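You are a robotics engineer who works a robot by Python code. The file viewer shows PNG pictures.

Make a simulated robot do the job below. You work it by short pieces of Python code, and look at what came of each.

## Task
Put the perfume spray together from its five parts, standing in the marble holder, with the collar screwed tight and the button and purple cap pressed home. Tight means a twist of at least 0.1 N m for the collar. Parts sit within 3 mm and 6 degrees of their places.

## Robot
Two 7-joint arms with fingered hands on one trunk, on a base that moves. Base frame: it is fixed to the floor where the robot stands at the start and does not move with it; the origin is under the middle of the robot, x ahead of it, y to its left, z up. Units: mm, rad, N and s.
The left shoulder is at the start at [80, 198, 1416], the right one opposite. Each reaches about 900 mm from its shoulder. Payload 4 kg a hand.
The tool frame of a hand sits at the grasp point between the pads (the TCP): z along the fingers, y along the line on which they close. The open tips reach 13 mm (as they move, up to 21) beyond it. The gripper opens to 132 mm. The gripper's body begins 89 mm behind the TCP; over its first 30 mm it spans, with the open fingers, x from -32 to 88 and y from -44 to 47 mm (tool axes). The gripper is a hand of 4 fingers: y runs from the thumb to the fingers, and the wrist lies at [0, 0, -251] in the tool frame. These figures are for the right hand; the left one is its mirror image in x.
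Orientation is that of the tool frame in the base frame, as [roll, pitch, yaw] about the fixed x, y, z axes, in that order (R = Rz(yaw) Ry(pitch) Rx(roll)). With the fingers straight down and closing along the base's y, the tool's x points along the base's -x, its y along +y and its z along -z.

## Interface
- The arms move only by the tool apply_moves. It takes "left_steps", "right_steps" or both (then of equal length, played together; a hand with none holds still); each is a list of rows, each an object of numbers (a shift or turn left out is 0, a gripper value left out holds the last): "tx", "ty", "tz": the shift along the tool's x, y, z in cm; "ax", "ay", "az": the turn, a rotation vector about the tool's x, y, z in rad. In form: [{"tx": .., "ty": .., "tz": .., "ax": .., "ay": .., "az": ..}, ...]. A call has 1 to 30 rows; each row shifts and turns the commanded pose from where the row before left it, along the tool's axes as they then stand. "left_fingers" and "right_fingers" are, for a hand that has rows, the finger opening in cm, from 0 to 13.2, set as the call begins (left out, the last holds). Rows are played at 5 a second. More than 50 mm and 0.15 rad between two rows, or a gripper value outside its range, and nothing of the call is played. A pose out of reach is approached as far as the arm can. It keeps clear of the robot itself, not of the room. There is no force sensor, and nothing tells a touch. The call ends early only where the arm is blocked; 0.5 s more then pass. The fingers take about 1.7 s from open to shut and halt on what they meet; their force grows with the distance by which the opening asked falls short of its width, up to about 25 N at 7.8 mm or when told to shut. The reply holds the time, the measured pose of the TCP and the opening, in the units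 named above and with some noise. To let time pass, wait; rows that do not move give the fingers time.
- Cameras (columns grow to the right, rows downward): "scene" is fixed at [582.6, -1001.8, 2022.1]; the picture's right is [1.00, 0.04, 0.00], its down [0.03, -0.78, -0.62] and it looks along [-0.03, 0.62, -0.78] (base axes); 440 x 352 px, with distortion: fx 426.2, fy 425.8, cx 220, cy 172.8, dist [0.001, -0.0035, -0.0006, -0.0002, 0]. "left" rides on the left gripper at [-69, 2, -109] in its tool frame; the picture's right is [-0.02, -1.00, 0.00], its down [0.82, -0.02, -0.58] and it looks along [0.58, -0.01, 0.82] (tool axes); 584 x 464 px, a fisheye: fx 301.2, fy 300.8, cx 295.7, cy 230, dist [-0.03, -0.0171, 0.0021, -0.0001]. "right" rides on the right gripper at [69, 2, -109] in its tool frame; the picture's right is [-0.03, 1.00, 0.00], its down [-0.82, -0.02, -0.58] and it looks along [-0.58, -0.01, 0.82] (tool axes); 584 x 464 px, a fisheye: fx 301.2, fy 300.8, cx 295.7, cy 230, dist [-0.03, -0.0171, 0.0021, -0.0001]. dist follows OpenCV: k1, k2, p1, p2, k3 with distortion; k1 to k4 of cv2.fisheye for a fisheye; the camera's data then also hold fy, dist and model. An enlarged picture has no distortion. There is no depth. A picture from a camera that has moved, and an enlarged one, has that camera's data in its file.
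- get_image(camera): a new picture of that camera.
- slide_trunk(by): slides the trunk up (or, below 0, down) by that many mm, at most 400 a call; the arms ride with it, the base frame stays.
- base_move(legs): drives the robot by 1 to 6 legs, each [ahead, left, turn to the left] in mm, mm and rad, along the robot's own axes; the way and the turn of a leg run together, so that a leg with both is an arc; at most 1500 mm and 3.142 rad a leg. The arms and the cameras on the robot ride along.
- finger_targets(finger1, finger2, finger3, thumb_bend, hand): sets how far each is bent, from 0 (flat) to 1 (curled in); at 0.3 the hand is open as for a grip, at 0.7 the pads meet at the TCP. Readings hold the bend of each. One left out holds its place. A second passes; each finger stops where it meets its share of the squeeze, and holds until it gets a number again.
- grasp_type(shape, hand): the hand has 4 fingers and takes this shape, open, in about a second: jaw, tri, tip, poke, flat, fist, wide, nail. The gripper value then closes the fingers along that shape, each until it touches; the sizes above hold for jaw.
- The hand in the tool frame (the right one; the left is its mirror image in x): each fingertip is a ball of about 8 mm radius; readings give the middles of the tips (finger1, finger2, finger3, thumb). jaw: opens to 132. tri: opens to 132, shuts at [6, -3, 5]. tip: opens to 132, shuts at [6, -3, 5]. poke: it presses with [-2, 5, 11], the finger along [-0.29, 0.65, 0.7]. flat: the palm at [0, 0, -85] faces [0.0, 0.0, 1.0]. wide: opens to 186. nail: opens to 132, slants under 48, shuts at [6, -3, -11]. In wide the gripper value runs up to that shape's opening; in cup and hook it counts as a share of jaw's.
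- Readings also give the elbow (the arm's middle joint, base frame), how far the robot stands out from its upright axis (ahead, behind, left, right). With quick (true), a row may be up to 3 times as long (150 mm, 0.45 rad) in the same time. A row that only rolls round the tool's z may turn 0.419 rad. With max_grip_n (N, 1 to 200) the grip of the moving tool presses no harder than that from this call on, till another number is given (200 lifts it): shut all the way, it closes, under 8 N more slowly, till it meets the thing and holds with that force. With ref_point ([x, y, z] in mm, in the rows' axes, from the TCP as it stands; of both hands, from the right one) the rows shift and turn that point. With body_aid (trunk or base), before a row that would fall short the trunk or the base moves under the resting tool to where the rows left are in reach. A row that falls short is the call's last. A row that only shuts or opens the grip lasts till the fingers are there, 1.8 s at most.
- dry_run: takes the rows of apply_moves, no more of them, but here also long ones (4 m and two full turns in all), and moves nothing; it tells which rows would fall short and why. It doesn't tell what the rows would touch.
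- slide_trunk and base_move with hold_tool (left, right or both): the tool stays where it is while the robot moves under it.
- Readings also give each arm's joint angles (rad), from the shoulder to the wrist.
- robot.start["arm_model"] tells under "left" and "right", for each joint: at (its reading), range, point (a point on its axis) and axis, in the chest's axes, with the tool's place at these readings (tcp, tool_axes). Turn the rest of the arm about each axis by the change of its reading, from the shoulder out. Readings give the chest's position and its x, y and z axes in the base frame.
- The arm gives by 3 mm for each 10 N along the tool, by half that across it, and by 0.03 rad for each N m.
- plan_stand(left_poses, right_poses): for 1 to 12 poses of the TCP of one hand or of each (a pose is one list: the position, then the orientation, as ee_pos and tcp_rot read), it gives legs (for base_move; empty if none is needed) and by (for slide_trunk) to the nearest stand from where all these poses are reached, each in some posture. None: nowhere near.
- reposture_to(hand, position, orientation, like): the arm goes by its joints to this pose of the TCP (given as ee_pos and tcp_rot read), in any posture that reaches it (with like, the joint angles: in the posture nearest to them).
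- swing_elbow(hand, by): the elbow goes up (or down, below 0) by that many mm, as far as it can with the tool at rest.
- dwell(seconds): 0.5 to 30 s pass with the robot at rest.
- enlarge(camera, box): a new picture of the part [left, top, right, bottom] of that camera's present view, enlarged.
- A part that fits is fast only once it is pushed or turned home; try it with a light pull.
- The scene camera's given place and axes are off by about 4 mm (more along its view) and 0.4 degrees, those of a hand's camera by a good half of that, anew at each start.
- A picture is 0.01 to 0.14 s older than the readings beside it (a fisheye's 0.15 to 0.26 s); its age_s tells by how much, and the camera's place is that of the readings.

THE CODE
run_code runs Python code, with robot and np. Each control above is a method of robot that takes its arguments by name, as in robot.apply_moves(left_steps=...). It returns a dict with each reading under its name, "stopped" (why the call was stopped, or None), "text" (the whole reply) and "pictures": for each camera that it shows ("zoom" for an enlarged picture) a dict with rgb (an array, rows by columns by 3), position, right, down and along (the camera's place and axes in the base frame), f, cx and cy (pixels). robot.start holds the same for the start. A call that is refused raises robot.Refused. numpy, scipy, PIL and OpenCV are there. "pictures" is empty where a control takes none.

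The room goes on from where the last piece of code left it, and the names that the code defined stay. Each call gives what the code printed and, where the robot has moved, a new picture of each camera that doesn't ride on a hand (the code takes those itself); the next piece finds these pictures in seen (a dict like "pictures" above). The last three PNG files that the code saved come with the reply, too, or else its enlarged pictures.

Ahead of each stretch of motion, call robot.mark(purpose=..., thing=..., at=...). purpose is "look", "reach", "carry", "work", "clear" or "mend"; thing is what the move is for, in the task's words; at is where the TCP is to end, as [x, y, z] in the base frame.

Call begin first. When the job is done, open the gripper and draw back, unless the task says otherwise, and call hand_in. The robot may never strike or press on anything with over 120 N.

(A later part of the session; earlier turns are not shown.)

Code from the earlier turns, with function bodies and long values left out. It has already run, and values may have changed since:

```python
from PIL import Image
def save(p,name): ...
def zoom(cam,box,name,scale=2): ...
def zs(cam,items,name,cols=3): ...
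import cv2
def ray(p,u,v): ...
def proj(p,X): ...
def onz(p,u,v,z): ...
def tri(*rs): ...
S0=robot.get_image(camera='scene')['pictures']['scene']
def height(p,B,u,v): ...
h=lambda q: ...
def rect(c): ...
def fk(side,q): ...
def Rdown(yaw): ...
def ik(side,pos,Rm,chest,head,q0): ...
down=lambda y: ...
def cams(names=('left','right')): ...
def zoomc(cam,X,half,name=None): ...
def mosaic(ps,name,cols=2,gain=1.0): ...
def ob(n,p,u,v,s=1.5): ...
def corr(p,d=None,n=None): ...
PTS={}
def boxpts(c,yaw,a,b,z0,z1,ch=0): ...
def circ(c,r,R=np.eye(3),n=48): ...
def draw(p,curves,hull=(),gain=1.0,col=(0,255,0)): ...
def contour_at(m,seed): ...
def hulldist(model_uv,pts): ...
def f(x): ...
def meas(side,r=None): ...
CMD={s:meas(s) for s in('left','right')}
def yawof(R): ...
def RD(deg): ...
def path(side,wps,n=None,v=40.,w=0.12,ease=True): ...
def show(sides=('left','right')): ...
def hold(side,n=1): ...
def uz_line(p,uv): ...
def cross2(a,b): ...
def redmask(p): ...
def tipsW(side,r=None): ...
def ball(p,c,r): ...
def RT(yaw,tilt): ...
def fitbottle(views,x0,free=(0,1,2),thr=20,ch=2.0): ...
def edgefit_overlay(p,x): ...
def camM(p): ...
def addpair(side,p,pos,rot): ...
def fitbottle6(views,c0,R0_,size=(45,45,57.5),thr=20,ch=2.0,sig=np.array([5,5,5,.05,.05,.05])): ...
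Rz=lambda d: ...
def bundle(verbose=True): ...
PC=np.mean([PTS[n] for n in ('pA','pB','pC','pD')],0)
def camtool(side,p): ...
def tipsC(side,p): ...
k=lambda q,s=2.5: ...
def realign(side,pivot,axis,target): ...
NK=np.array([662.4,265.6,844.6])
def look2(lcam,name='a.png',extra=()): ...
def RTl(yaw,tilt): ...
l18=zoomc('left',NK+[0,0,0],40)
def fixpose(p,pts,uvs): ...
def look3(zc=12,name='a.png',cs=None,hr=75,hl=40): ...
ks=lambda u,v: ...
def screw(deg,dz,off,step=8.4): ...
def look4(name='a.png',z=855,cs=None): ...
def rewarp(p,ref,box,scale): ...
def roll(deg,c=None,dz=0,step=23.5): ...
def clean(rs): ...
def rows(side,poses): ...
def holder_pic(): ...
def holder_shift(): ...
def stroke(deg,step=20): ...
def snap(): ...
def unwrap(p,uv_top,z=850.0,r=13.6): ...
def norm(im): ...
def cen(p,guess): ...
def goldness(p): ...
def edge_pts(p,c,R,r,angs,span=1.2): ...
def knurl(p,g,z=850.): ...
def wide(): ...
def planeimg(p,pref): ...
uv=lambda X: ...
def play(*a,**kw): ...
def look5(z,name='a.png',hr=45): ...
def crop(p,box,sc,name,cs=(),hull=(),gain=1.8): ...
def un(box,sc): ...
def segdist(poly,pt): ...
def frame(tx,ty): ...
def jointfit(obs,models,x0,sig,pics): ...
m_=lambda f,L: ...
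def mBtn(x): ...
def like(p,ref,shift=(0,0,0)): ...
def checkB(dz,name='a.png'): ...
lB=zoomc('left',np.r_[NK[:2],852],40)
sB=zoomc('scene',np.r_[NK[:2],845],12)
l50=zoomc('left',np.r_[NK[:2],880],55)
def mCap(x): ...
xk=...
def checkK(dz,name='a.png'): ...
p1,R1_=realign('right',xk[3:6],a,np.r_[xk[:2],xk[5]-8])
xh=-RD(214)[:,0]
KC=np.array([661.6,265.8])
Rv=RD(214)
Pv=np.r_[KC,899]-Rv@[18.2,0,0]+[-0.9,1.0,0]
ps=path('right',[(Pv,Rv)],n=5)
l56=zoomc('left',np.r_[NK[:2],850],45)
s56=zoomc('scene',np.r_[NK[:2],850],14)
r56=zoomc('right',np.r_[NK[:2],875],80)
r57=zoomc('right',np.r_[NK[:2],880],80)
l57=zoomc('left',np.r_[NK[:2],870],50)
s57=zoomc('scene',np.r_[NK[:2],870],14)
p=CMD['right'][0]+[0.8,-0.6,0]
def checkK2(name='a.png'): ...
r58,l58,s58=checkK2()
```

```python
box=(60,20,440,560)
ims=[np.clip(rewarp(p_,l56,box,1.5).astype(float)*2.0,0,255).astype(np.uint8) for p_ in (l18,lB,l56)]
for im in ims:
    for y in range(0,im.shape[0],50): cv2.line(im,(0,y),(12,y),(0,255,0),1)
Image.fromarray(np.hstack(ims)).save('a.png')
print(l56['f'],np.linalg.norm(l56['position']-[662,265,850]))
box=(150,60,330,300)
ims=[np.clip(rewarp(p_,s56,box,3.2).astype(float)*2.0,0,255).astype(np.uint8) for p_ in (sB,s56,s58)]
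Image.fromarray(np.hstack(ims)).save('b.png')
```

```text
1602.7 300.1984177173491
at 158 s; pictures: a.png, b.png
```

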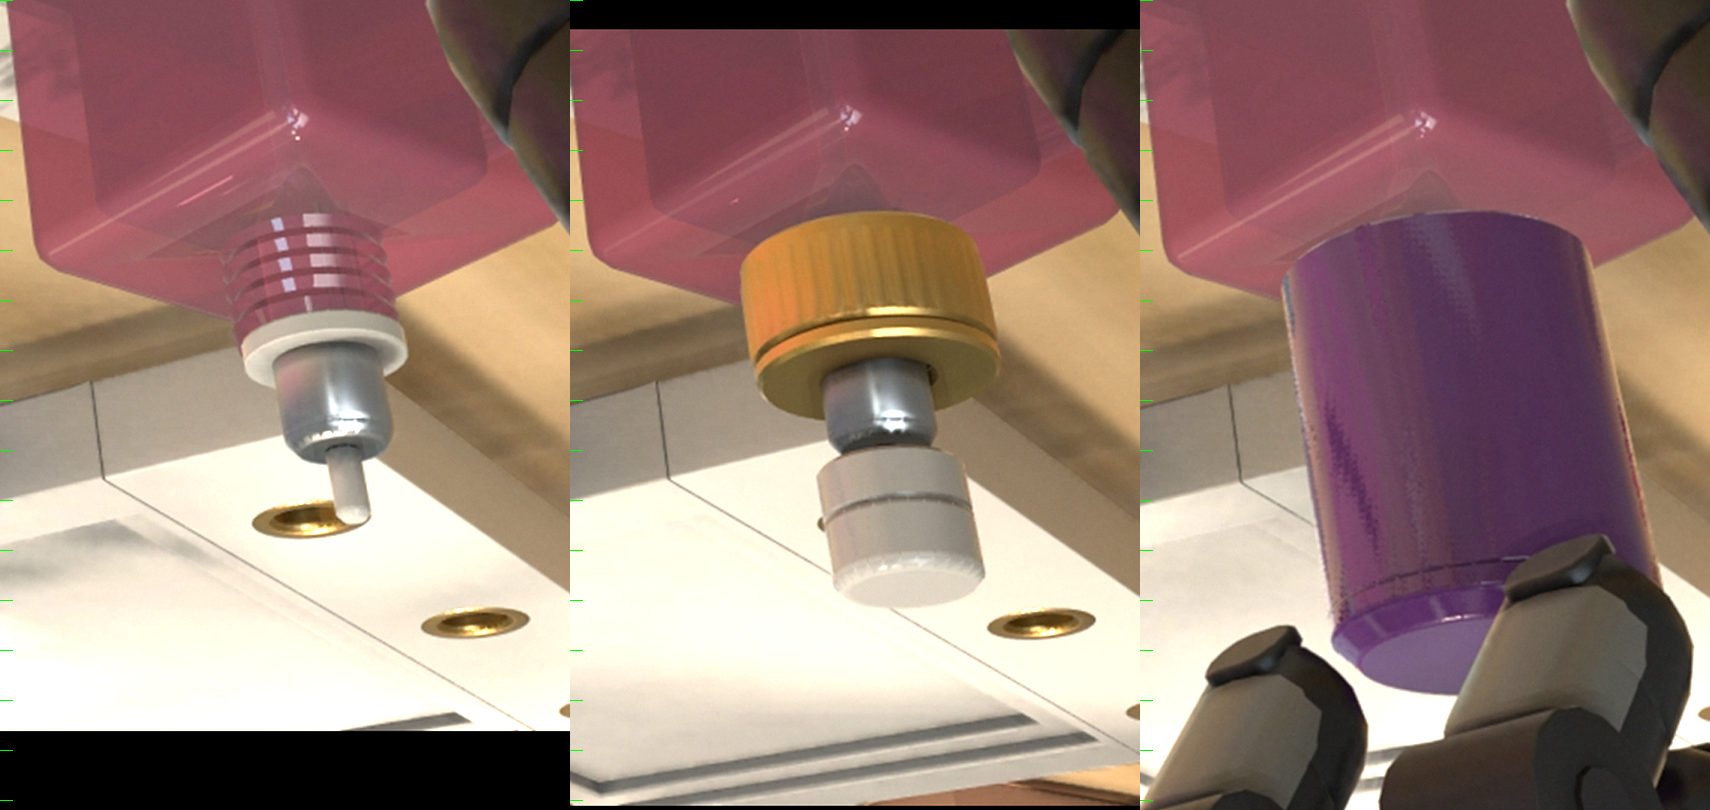

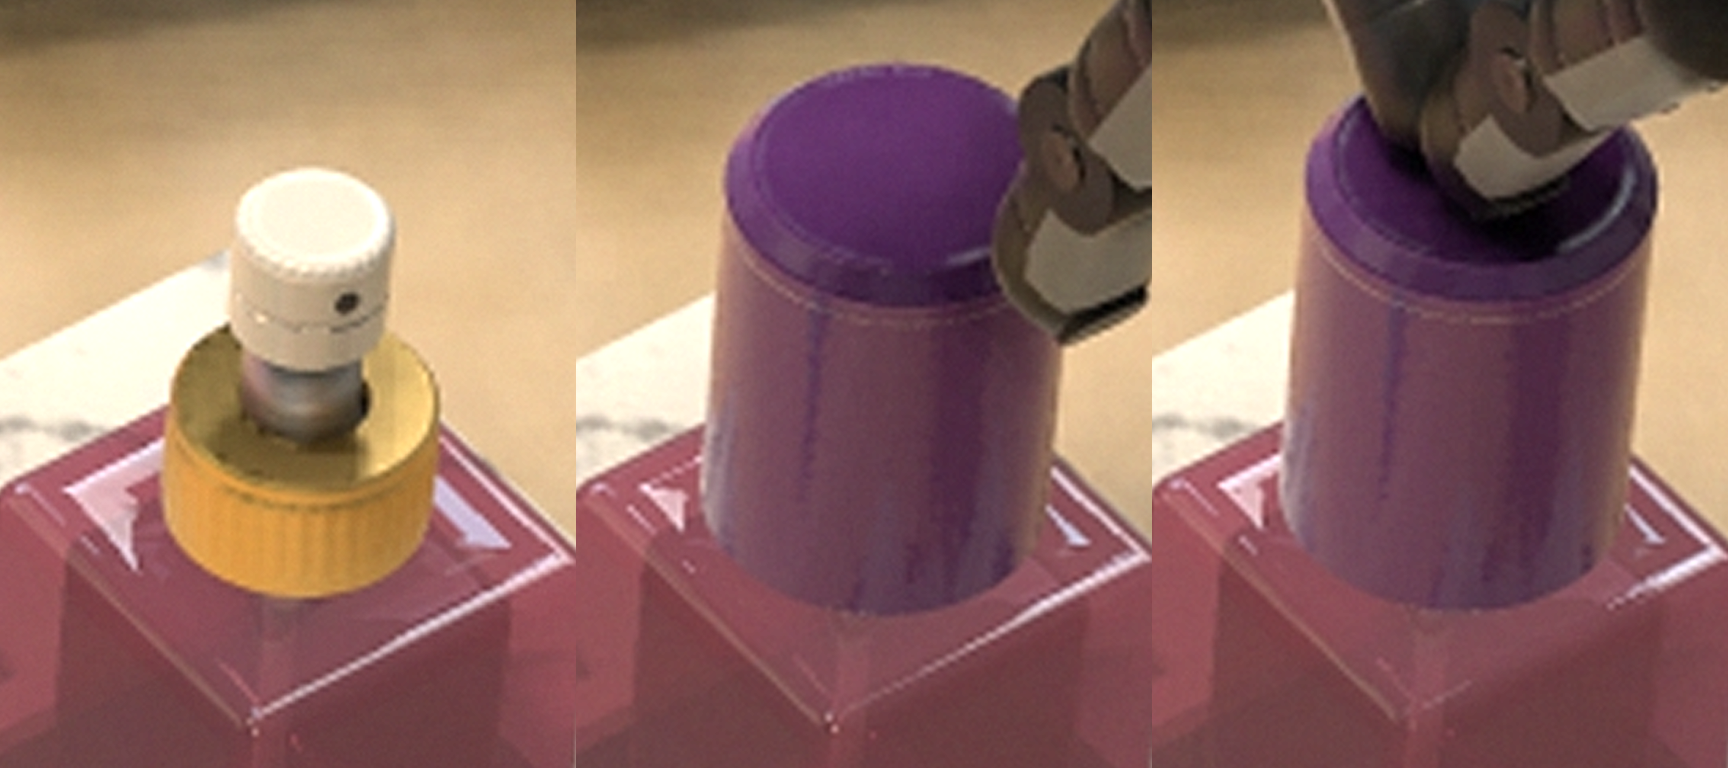

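```python
ua=un((60,20),1.5); AX=np.array([661.7,265.7]); q=corr(like(l56,l50))
def zof(u,v,r,hl):
    o,d=ray(q,*ua(u-hl[0]+284,v-hl[1]+121)); t=((AX-o[:2])@d[:2])/(d[:2]@d[:2]); t-=r/np.linalg.norm(d[:2]); return round(float(o[2]+t*d[2]),1)
for n,u,v,r,hl in (('neck base',320,213,9,(296,120)),('flange under',325,311,9,(296,120)),('flange top',330,328,9,(296,120)),('housing top',342,447,1.8,(296,120)),('stem top',352,515,0,(296,120)),
 ('collar foot',295,212,13.4,(280,119)),('collar top',310,338,12.9,(280,119)),('button foot',320,447,7.6,(280,119)),('button seam',330,496,7.7,(280,119)),('button top',338,586,0,(280,119)),
 ('cap foot',300,212,17.2,(284,121)),('cap seam',350,558,17.2,(284,121)),('cap top',340,615,14.6,(284,121)),('bottle corner',284,123,29.3,(284,121))): print(n,zof(u,v,r,hl))
```

```text
neck base 833.4
flange under 845.3
flange top 847.3
housing top 858.4
stem top 865.5
collar foot 835.3
collar top 850.1
button foot 860.5
button seam 866.0
button top 873.3
cap foot 836.9
cap seam 875.6
cap top 880.5
bottle corner 831.9
at 158 s; pictures: none, as the robot has not moved
```

```python
p=CMD['right'][0].copy()
play(right=[(np.r_[p[:2],z],Rv) for z in (886,893,898)],quiet=True)
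Pq=np.r_[p[:2],872]
play(right=hold('right',3)+path('right',[(Pq,Rv)],n=4)+[(Pq,Rv)]*2,rf=48)
r59=zoomc('right',np.r_[NK[:2],865],90); l59=zoomc('left',np.r_[NK[:2],850],45); s59=zoomc('scene',np.r_[NK[:2],850],14)
mosaic([draw(r59,[ball(r59,t,8) for t in tipsC('right',r59)]+[circ(np.r_[KC,z],r_) for z,r_ in ((880.4,14.6),(867,17.2))],gain=1.6),draw(l59,[],gain=1.8),np.array(Image.fromarray(draw(s59,[],gain=1.8)).resize((732,584),Image.BICUBIC))[:,74:658]],'a.png',3)
```

```text
t 161.5 stopped None
right pos [676.8 277.1 871.6] yaw 213.84 err [ 0.21  0.72 -0.4 ] rot err [-0.28  0.36 -0.16] open 47.2 bend [0.55, 0.56, 0.55, 0.56] 
    tips [[17.9, 32.2, 5.7], [-18.3, 31.5, 5.3], [-17.8, -31.8, 5.1], [18.4, -32.3, 5.4]] q [-0.691, 0.661, 0.159, 0.937, 2.368, 2.199, 1.281]
at 162 s; pictures: scene, a.png
```

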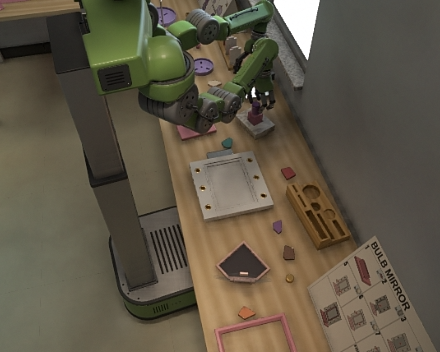

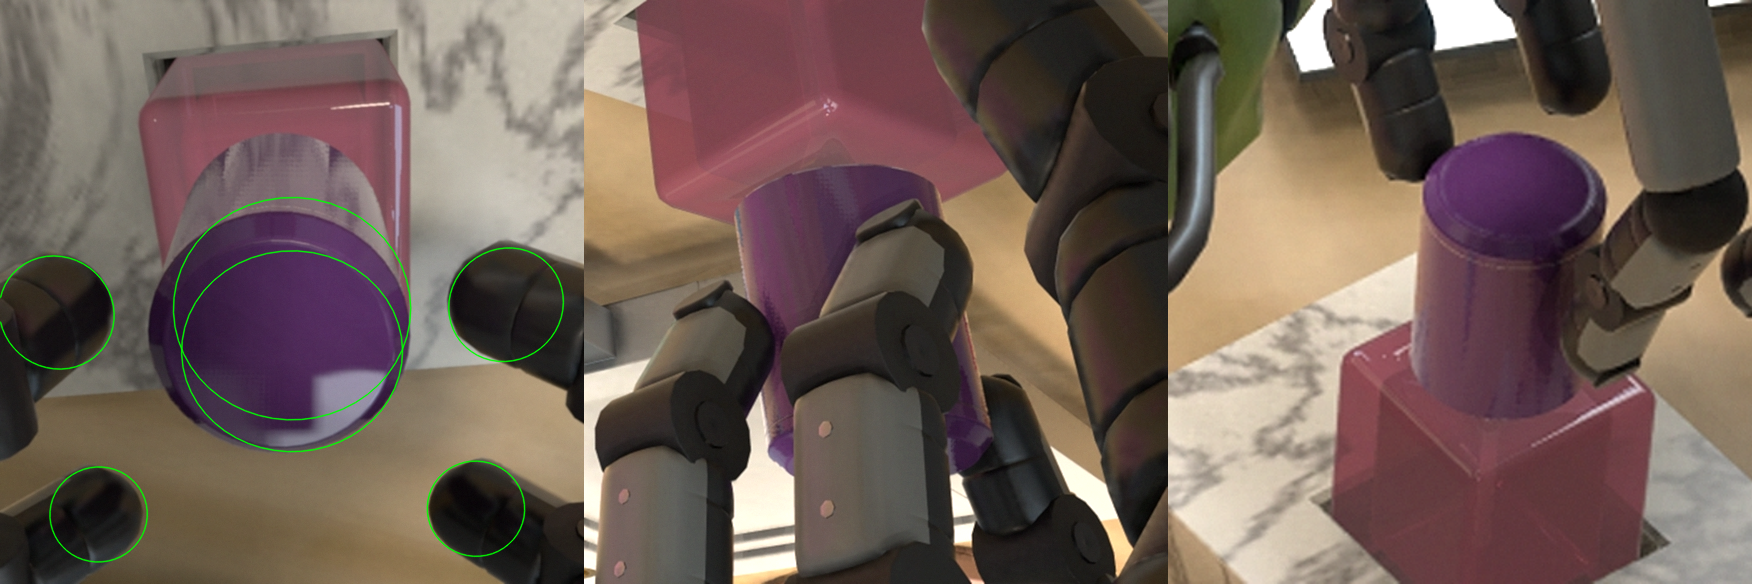

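```python
p=CMD['right'][0]+0.6*RD(214)[:,0]
play(right=[(p,Rv)]*4,rf=24,max_grip_n=12,quiet=True)
l60=zoomc('left',np.r_[NK[:2],850],45); s60=zoomc('scene',np.r_[NK[:2],850],14)
play(right=[(p+[0,0,d],Rv) for d in (1.2,2.4,3.5,3.5,3.5)])
l61=zoomc('left',np.r_[NK[:2],850],45); s61=zoomc('scene',np.r_[NK[:2],850],14)
def cmp(ls,ss):
    mosaic([rewarp(p_,l56,(60,20,440,330),1.5) for p_ in ls],'a.png',len(ls),gain=2); mosaic([rewarp(p_,s56,(150,130,330,330),3.0) for p_ in ss],'b.png',len(ss),gain=2)
cmp((l59,l60,l61),(s59,s60,s61))
```

```text
t 164.9 stopped None
right pos [678.2 275.7 874.5] yaw 213.84 err [ 2.11 -0.34 -1.  ] rot err [-0.28  0.36 -0.16] open 26.4 bend [0.61, 0.65, 0.65, 0.62] 
    tips [[17.0, 23.0, 6.4], [-17.9, 17.2, 3.7], [-17.9, -16.6, 4.0], [18.4, -23.6, 5.7]] q [-0.689, 0.651, 0.171, 0.948, 2.358, 2.217, 1.269]
at 165 s; pictures: scene, a.png, b.png
```

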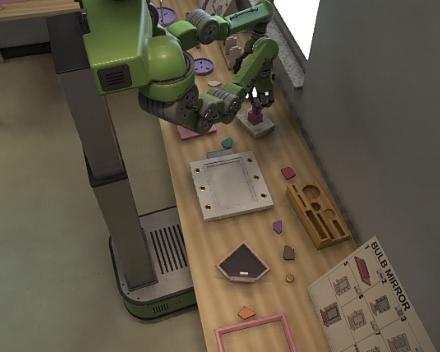

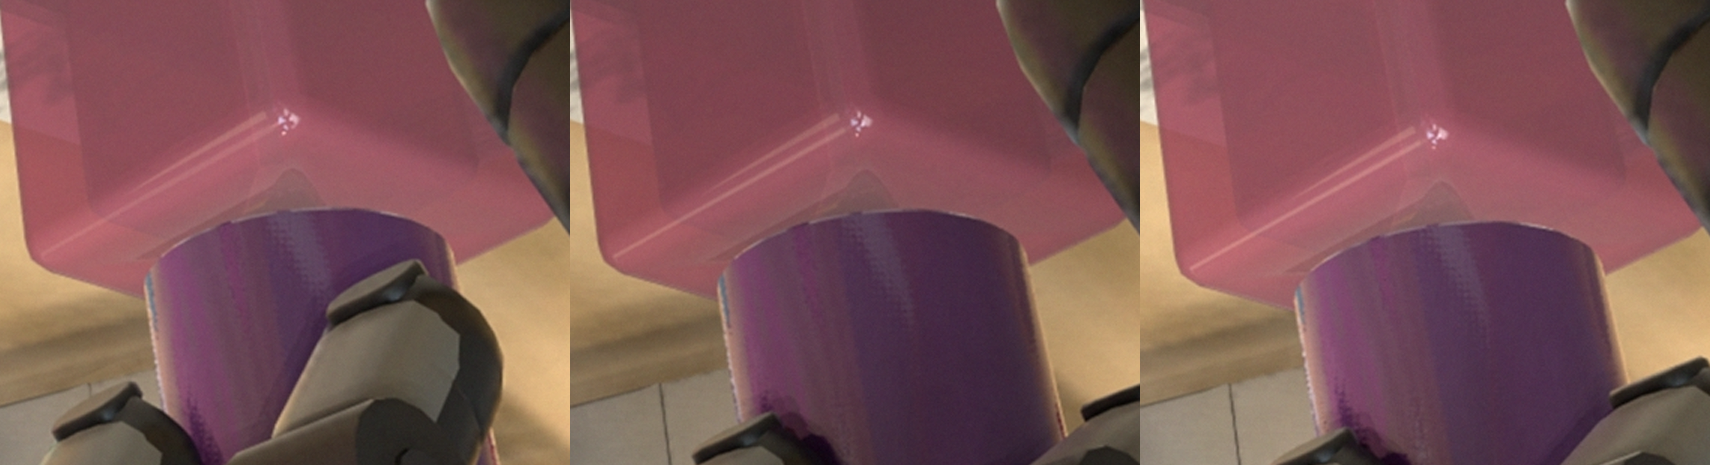

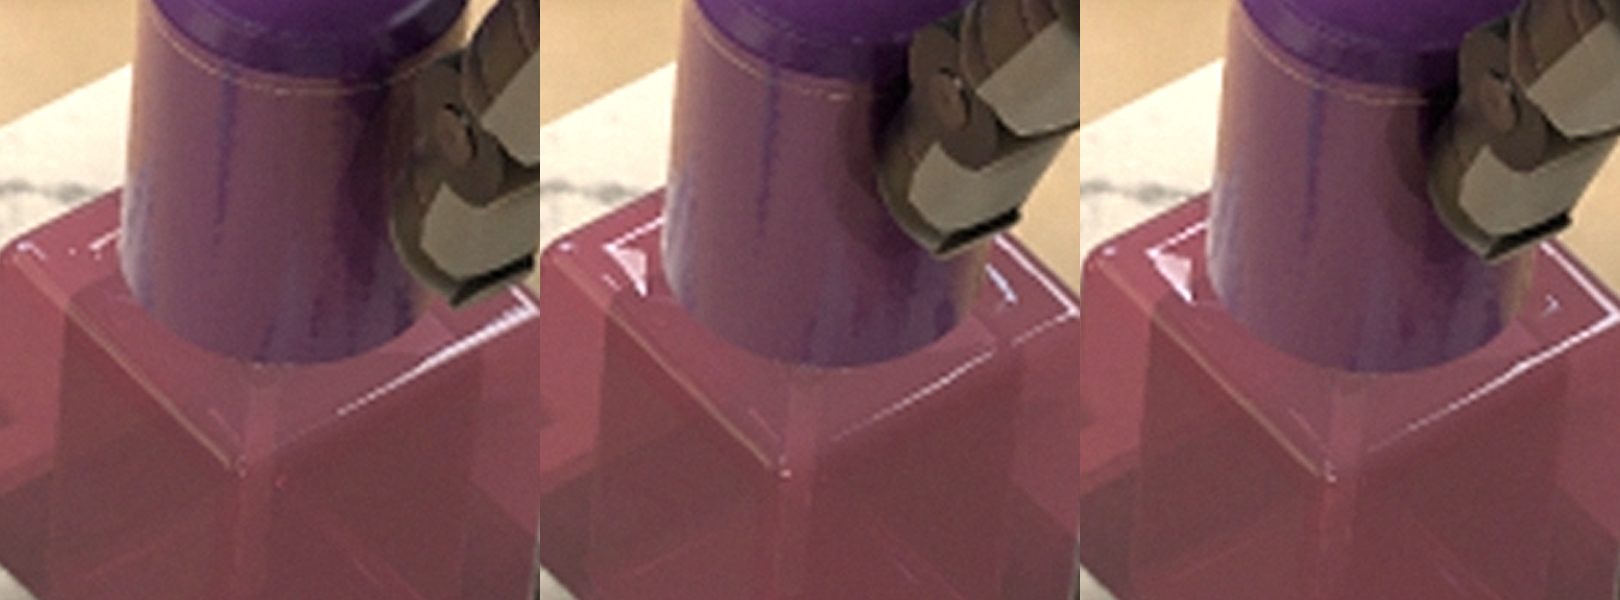

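```python
p=CMD['right'][0].copy()
play(right=[(p+d,Rv) for d in ([-.5,.9,1.5],[-.9,1.7,3],[-.9,1.7,3],[-.9,1.7,3])])
l62=zoomc('left',np.r_[NK[:2],850],45); s62=zoomc('scene',np.r_[NK[:2],850],14)
cmp((l60,l61,l62),(s60,s61,s62))
```

```text
t 166.2 stopped None
right pos [676.3 276.6 877.3] yaw 213.84 err [ 1.11 -1.14 -1.2 ] rot err [-0.28  0.36 -0.16] open 25.3 bend [0.61, 0.67, 0.67, 0.62] 
    tips [[17.0, 23.0, 6.4], [-18.6, 15.1, 3.9], [-17.6, -14.9, 4.4], [18.4, -23.6, 5.7]] q [-0.693, 0.654, 0.173, 0.946, 2.353, 2.225, 1.267]
at 166 s; pictures: scene, a.png, b.png
```

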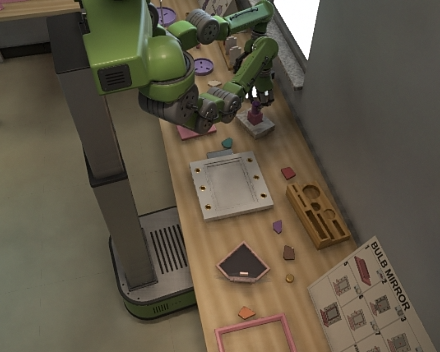

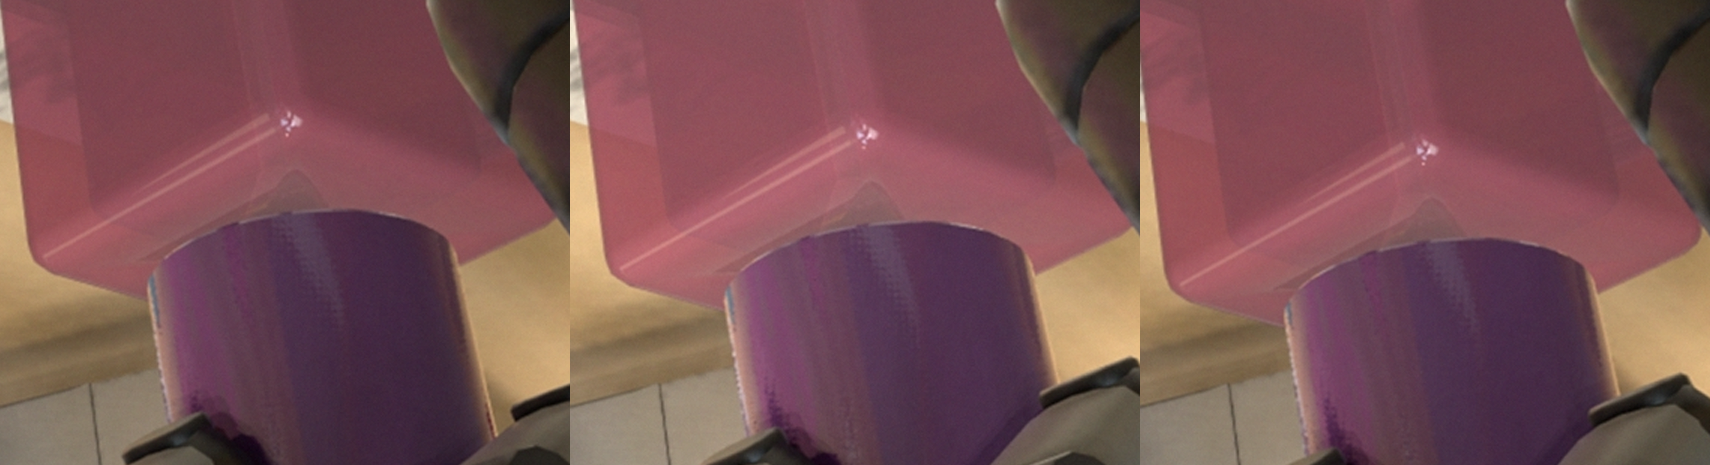

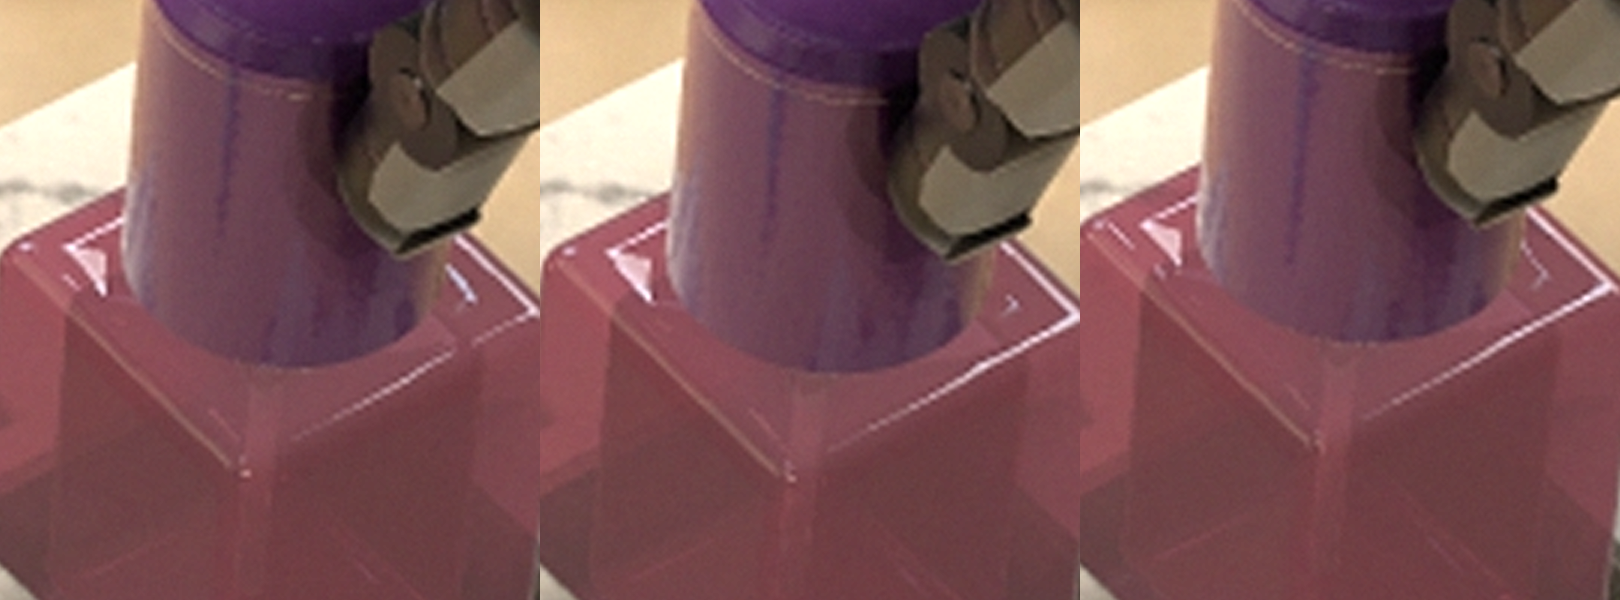

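```python
p=CMD['right'][0].copy()
play(right=[(np.r_[p[:2],z],Rv) for z in (876,873.5,871.8,871.8)],quiet=True)
pe=np.array([590,60,960.])
robot.mark(purpose='clear',thing='perfume spray',at=list(map(float,pe)))
p=CMD['right'][0].copy()
ps=hold('right',4)+path('right',[(p+[0,0,45],Rv),(pe,RD(202))],n=11)
play(right=ps+[ps[-1]],rf=100,max_grip_n=200)
lF=zoomc('left',np.r_[NK[:2],825],65); sF=zoomc('scene',np.r_[NK[:2],815],24); rF=zoomc('right',np.r_[NK[:2],825],60)
Mb=boxpts(PC[:2],np.radians(37.3),45,45,793,833,2); sq=np.array([PTS[n] for n in ('hA','hB','hC','hD','hA')]); Mk=mCap(np.r_[xk[:3],PC[:2],836.4,0,0,xk[8:]])['cap']
mosaic([draw(lF,[],gain=1.7),draw(rF,[],gain=1.7)],'a.png'); Image.fromarray(draw(sF,[sq],[Mb,Mk],gain=1.7)).resize((1100,878),Image.BICUBIC).save('b.png')
SF=robot.get_image(camera='scene')['pictures']['scene']
mosaic([np.array(Image.fromarray(np.asarray(x['rgb']).astype(np.uint8)).resize((880,704),Image.BICUBIC)) for x in (S0,SF)],'c.png',gain=1.2)
```

```text
t 172.9 stopped None
right pos [593.9  58.9 960.6] yaw 202.04 err [ 3.9 -1.1  0.6] rot err [0.01 0.07 0.04] open 99.5 bend [0.39, 0.4, 0.4, 0.41] 
    tips [[18.2, 57.4, 5.6], [-18.2, 57.8, 4.9], [-18.1, -56.9, 4.9], [18.1, -58.3, 6.6]] q [-0.606, -0.567, 1.23, 1.403, 1.829, 2.88, 0.864]
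at 173 s; pictures: scene, a.png, b.png, c.png
```

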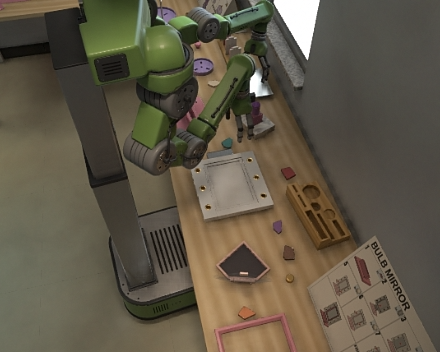

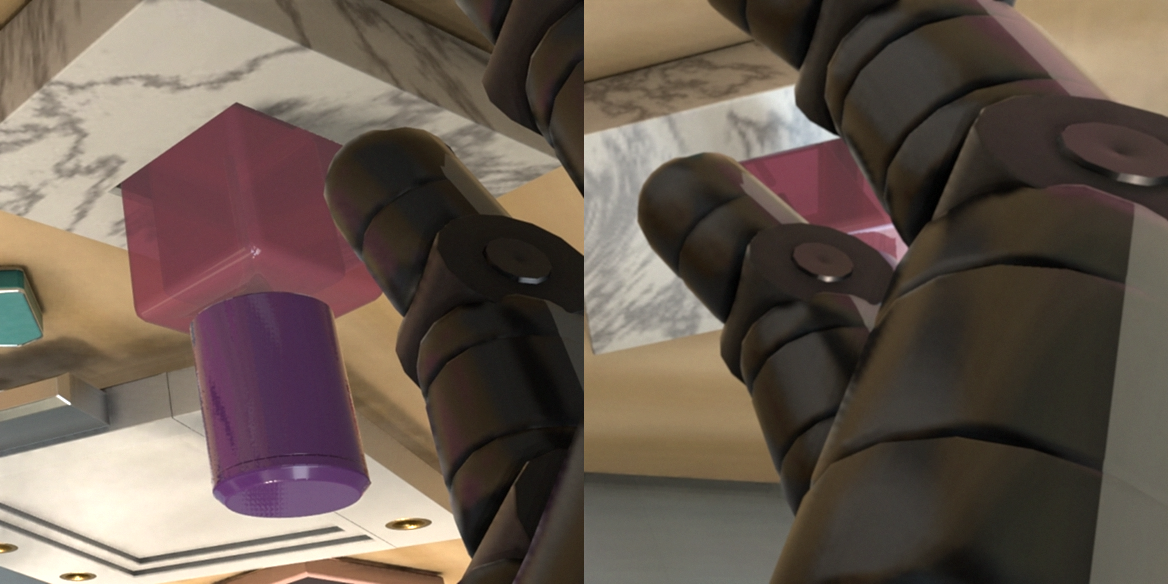

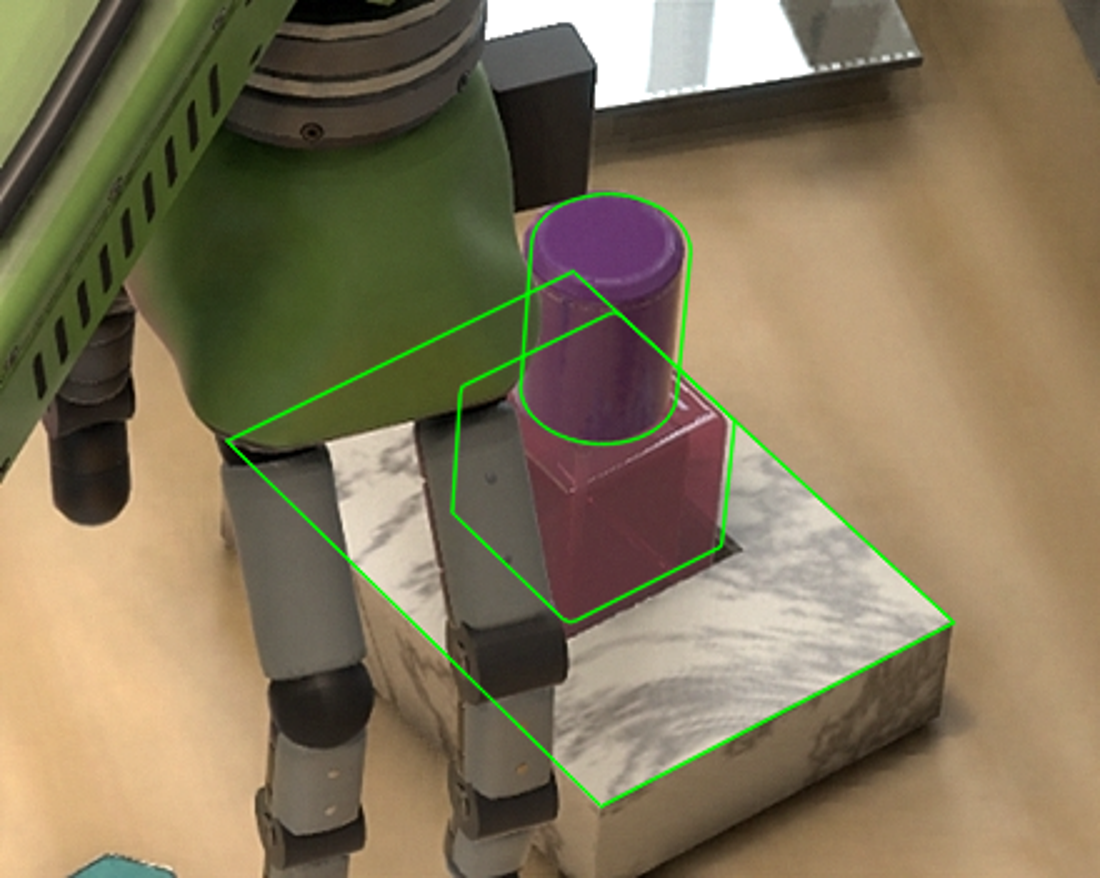

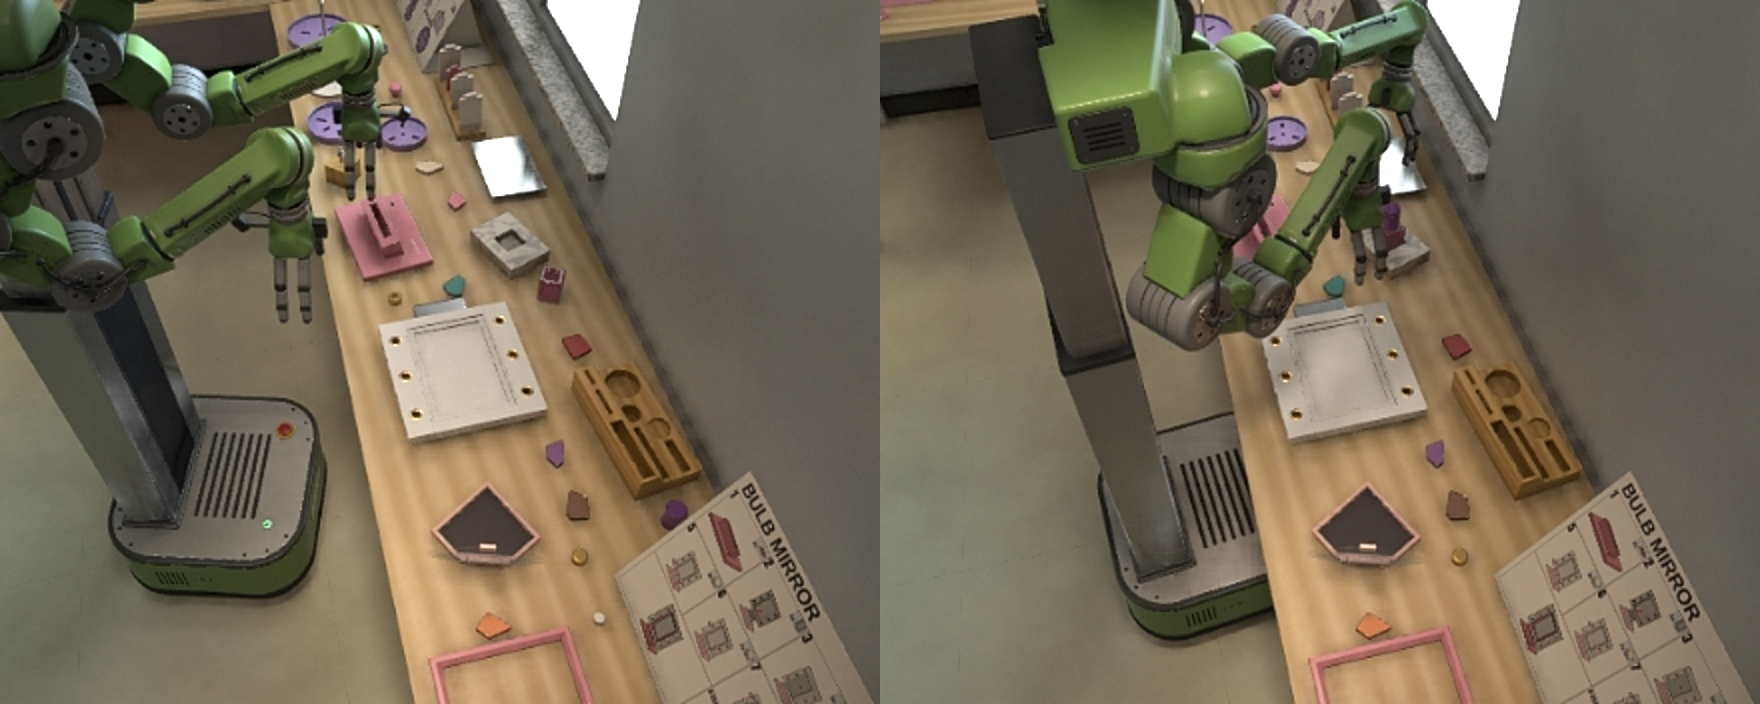

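Request:
hand_in()

```text
Handed in.
```

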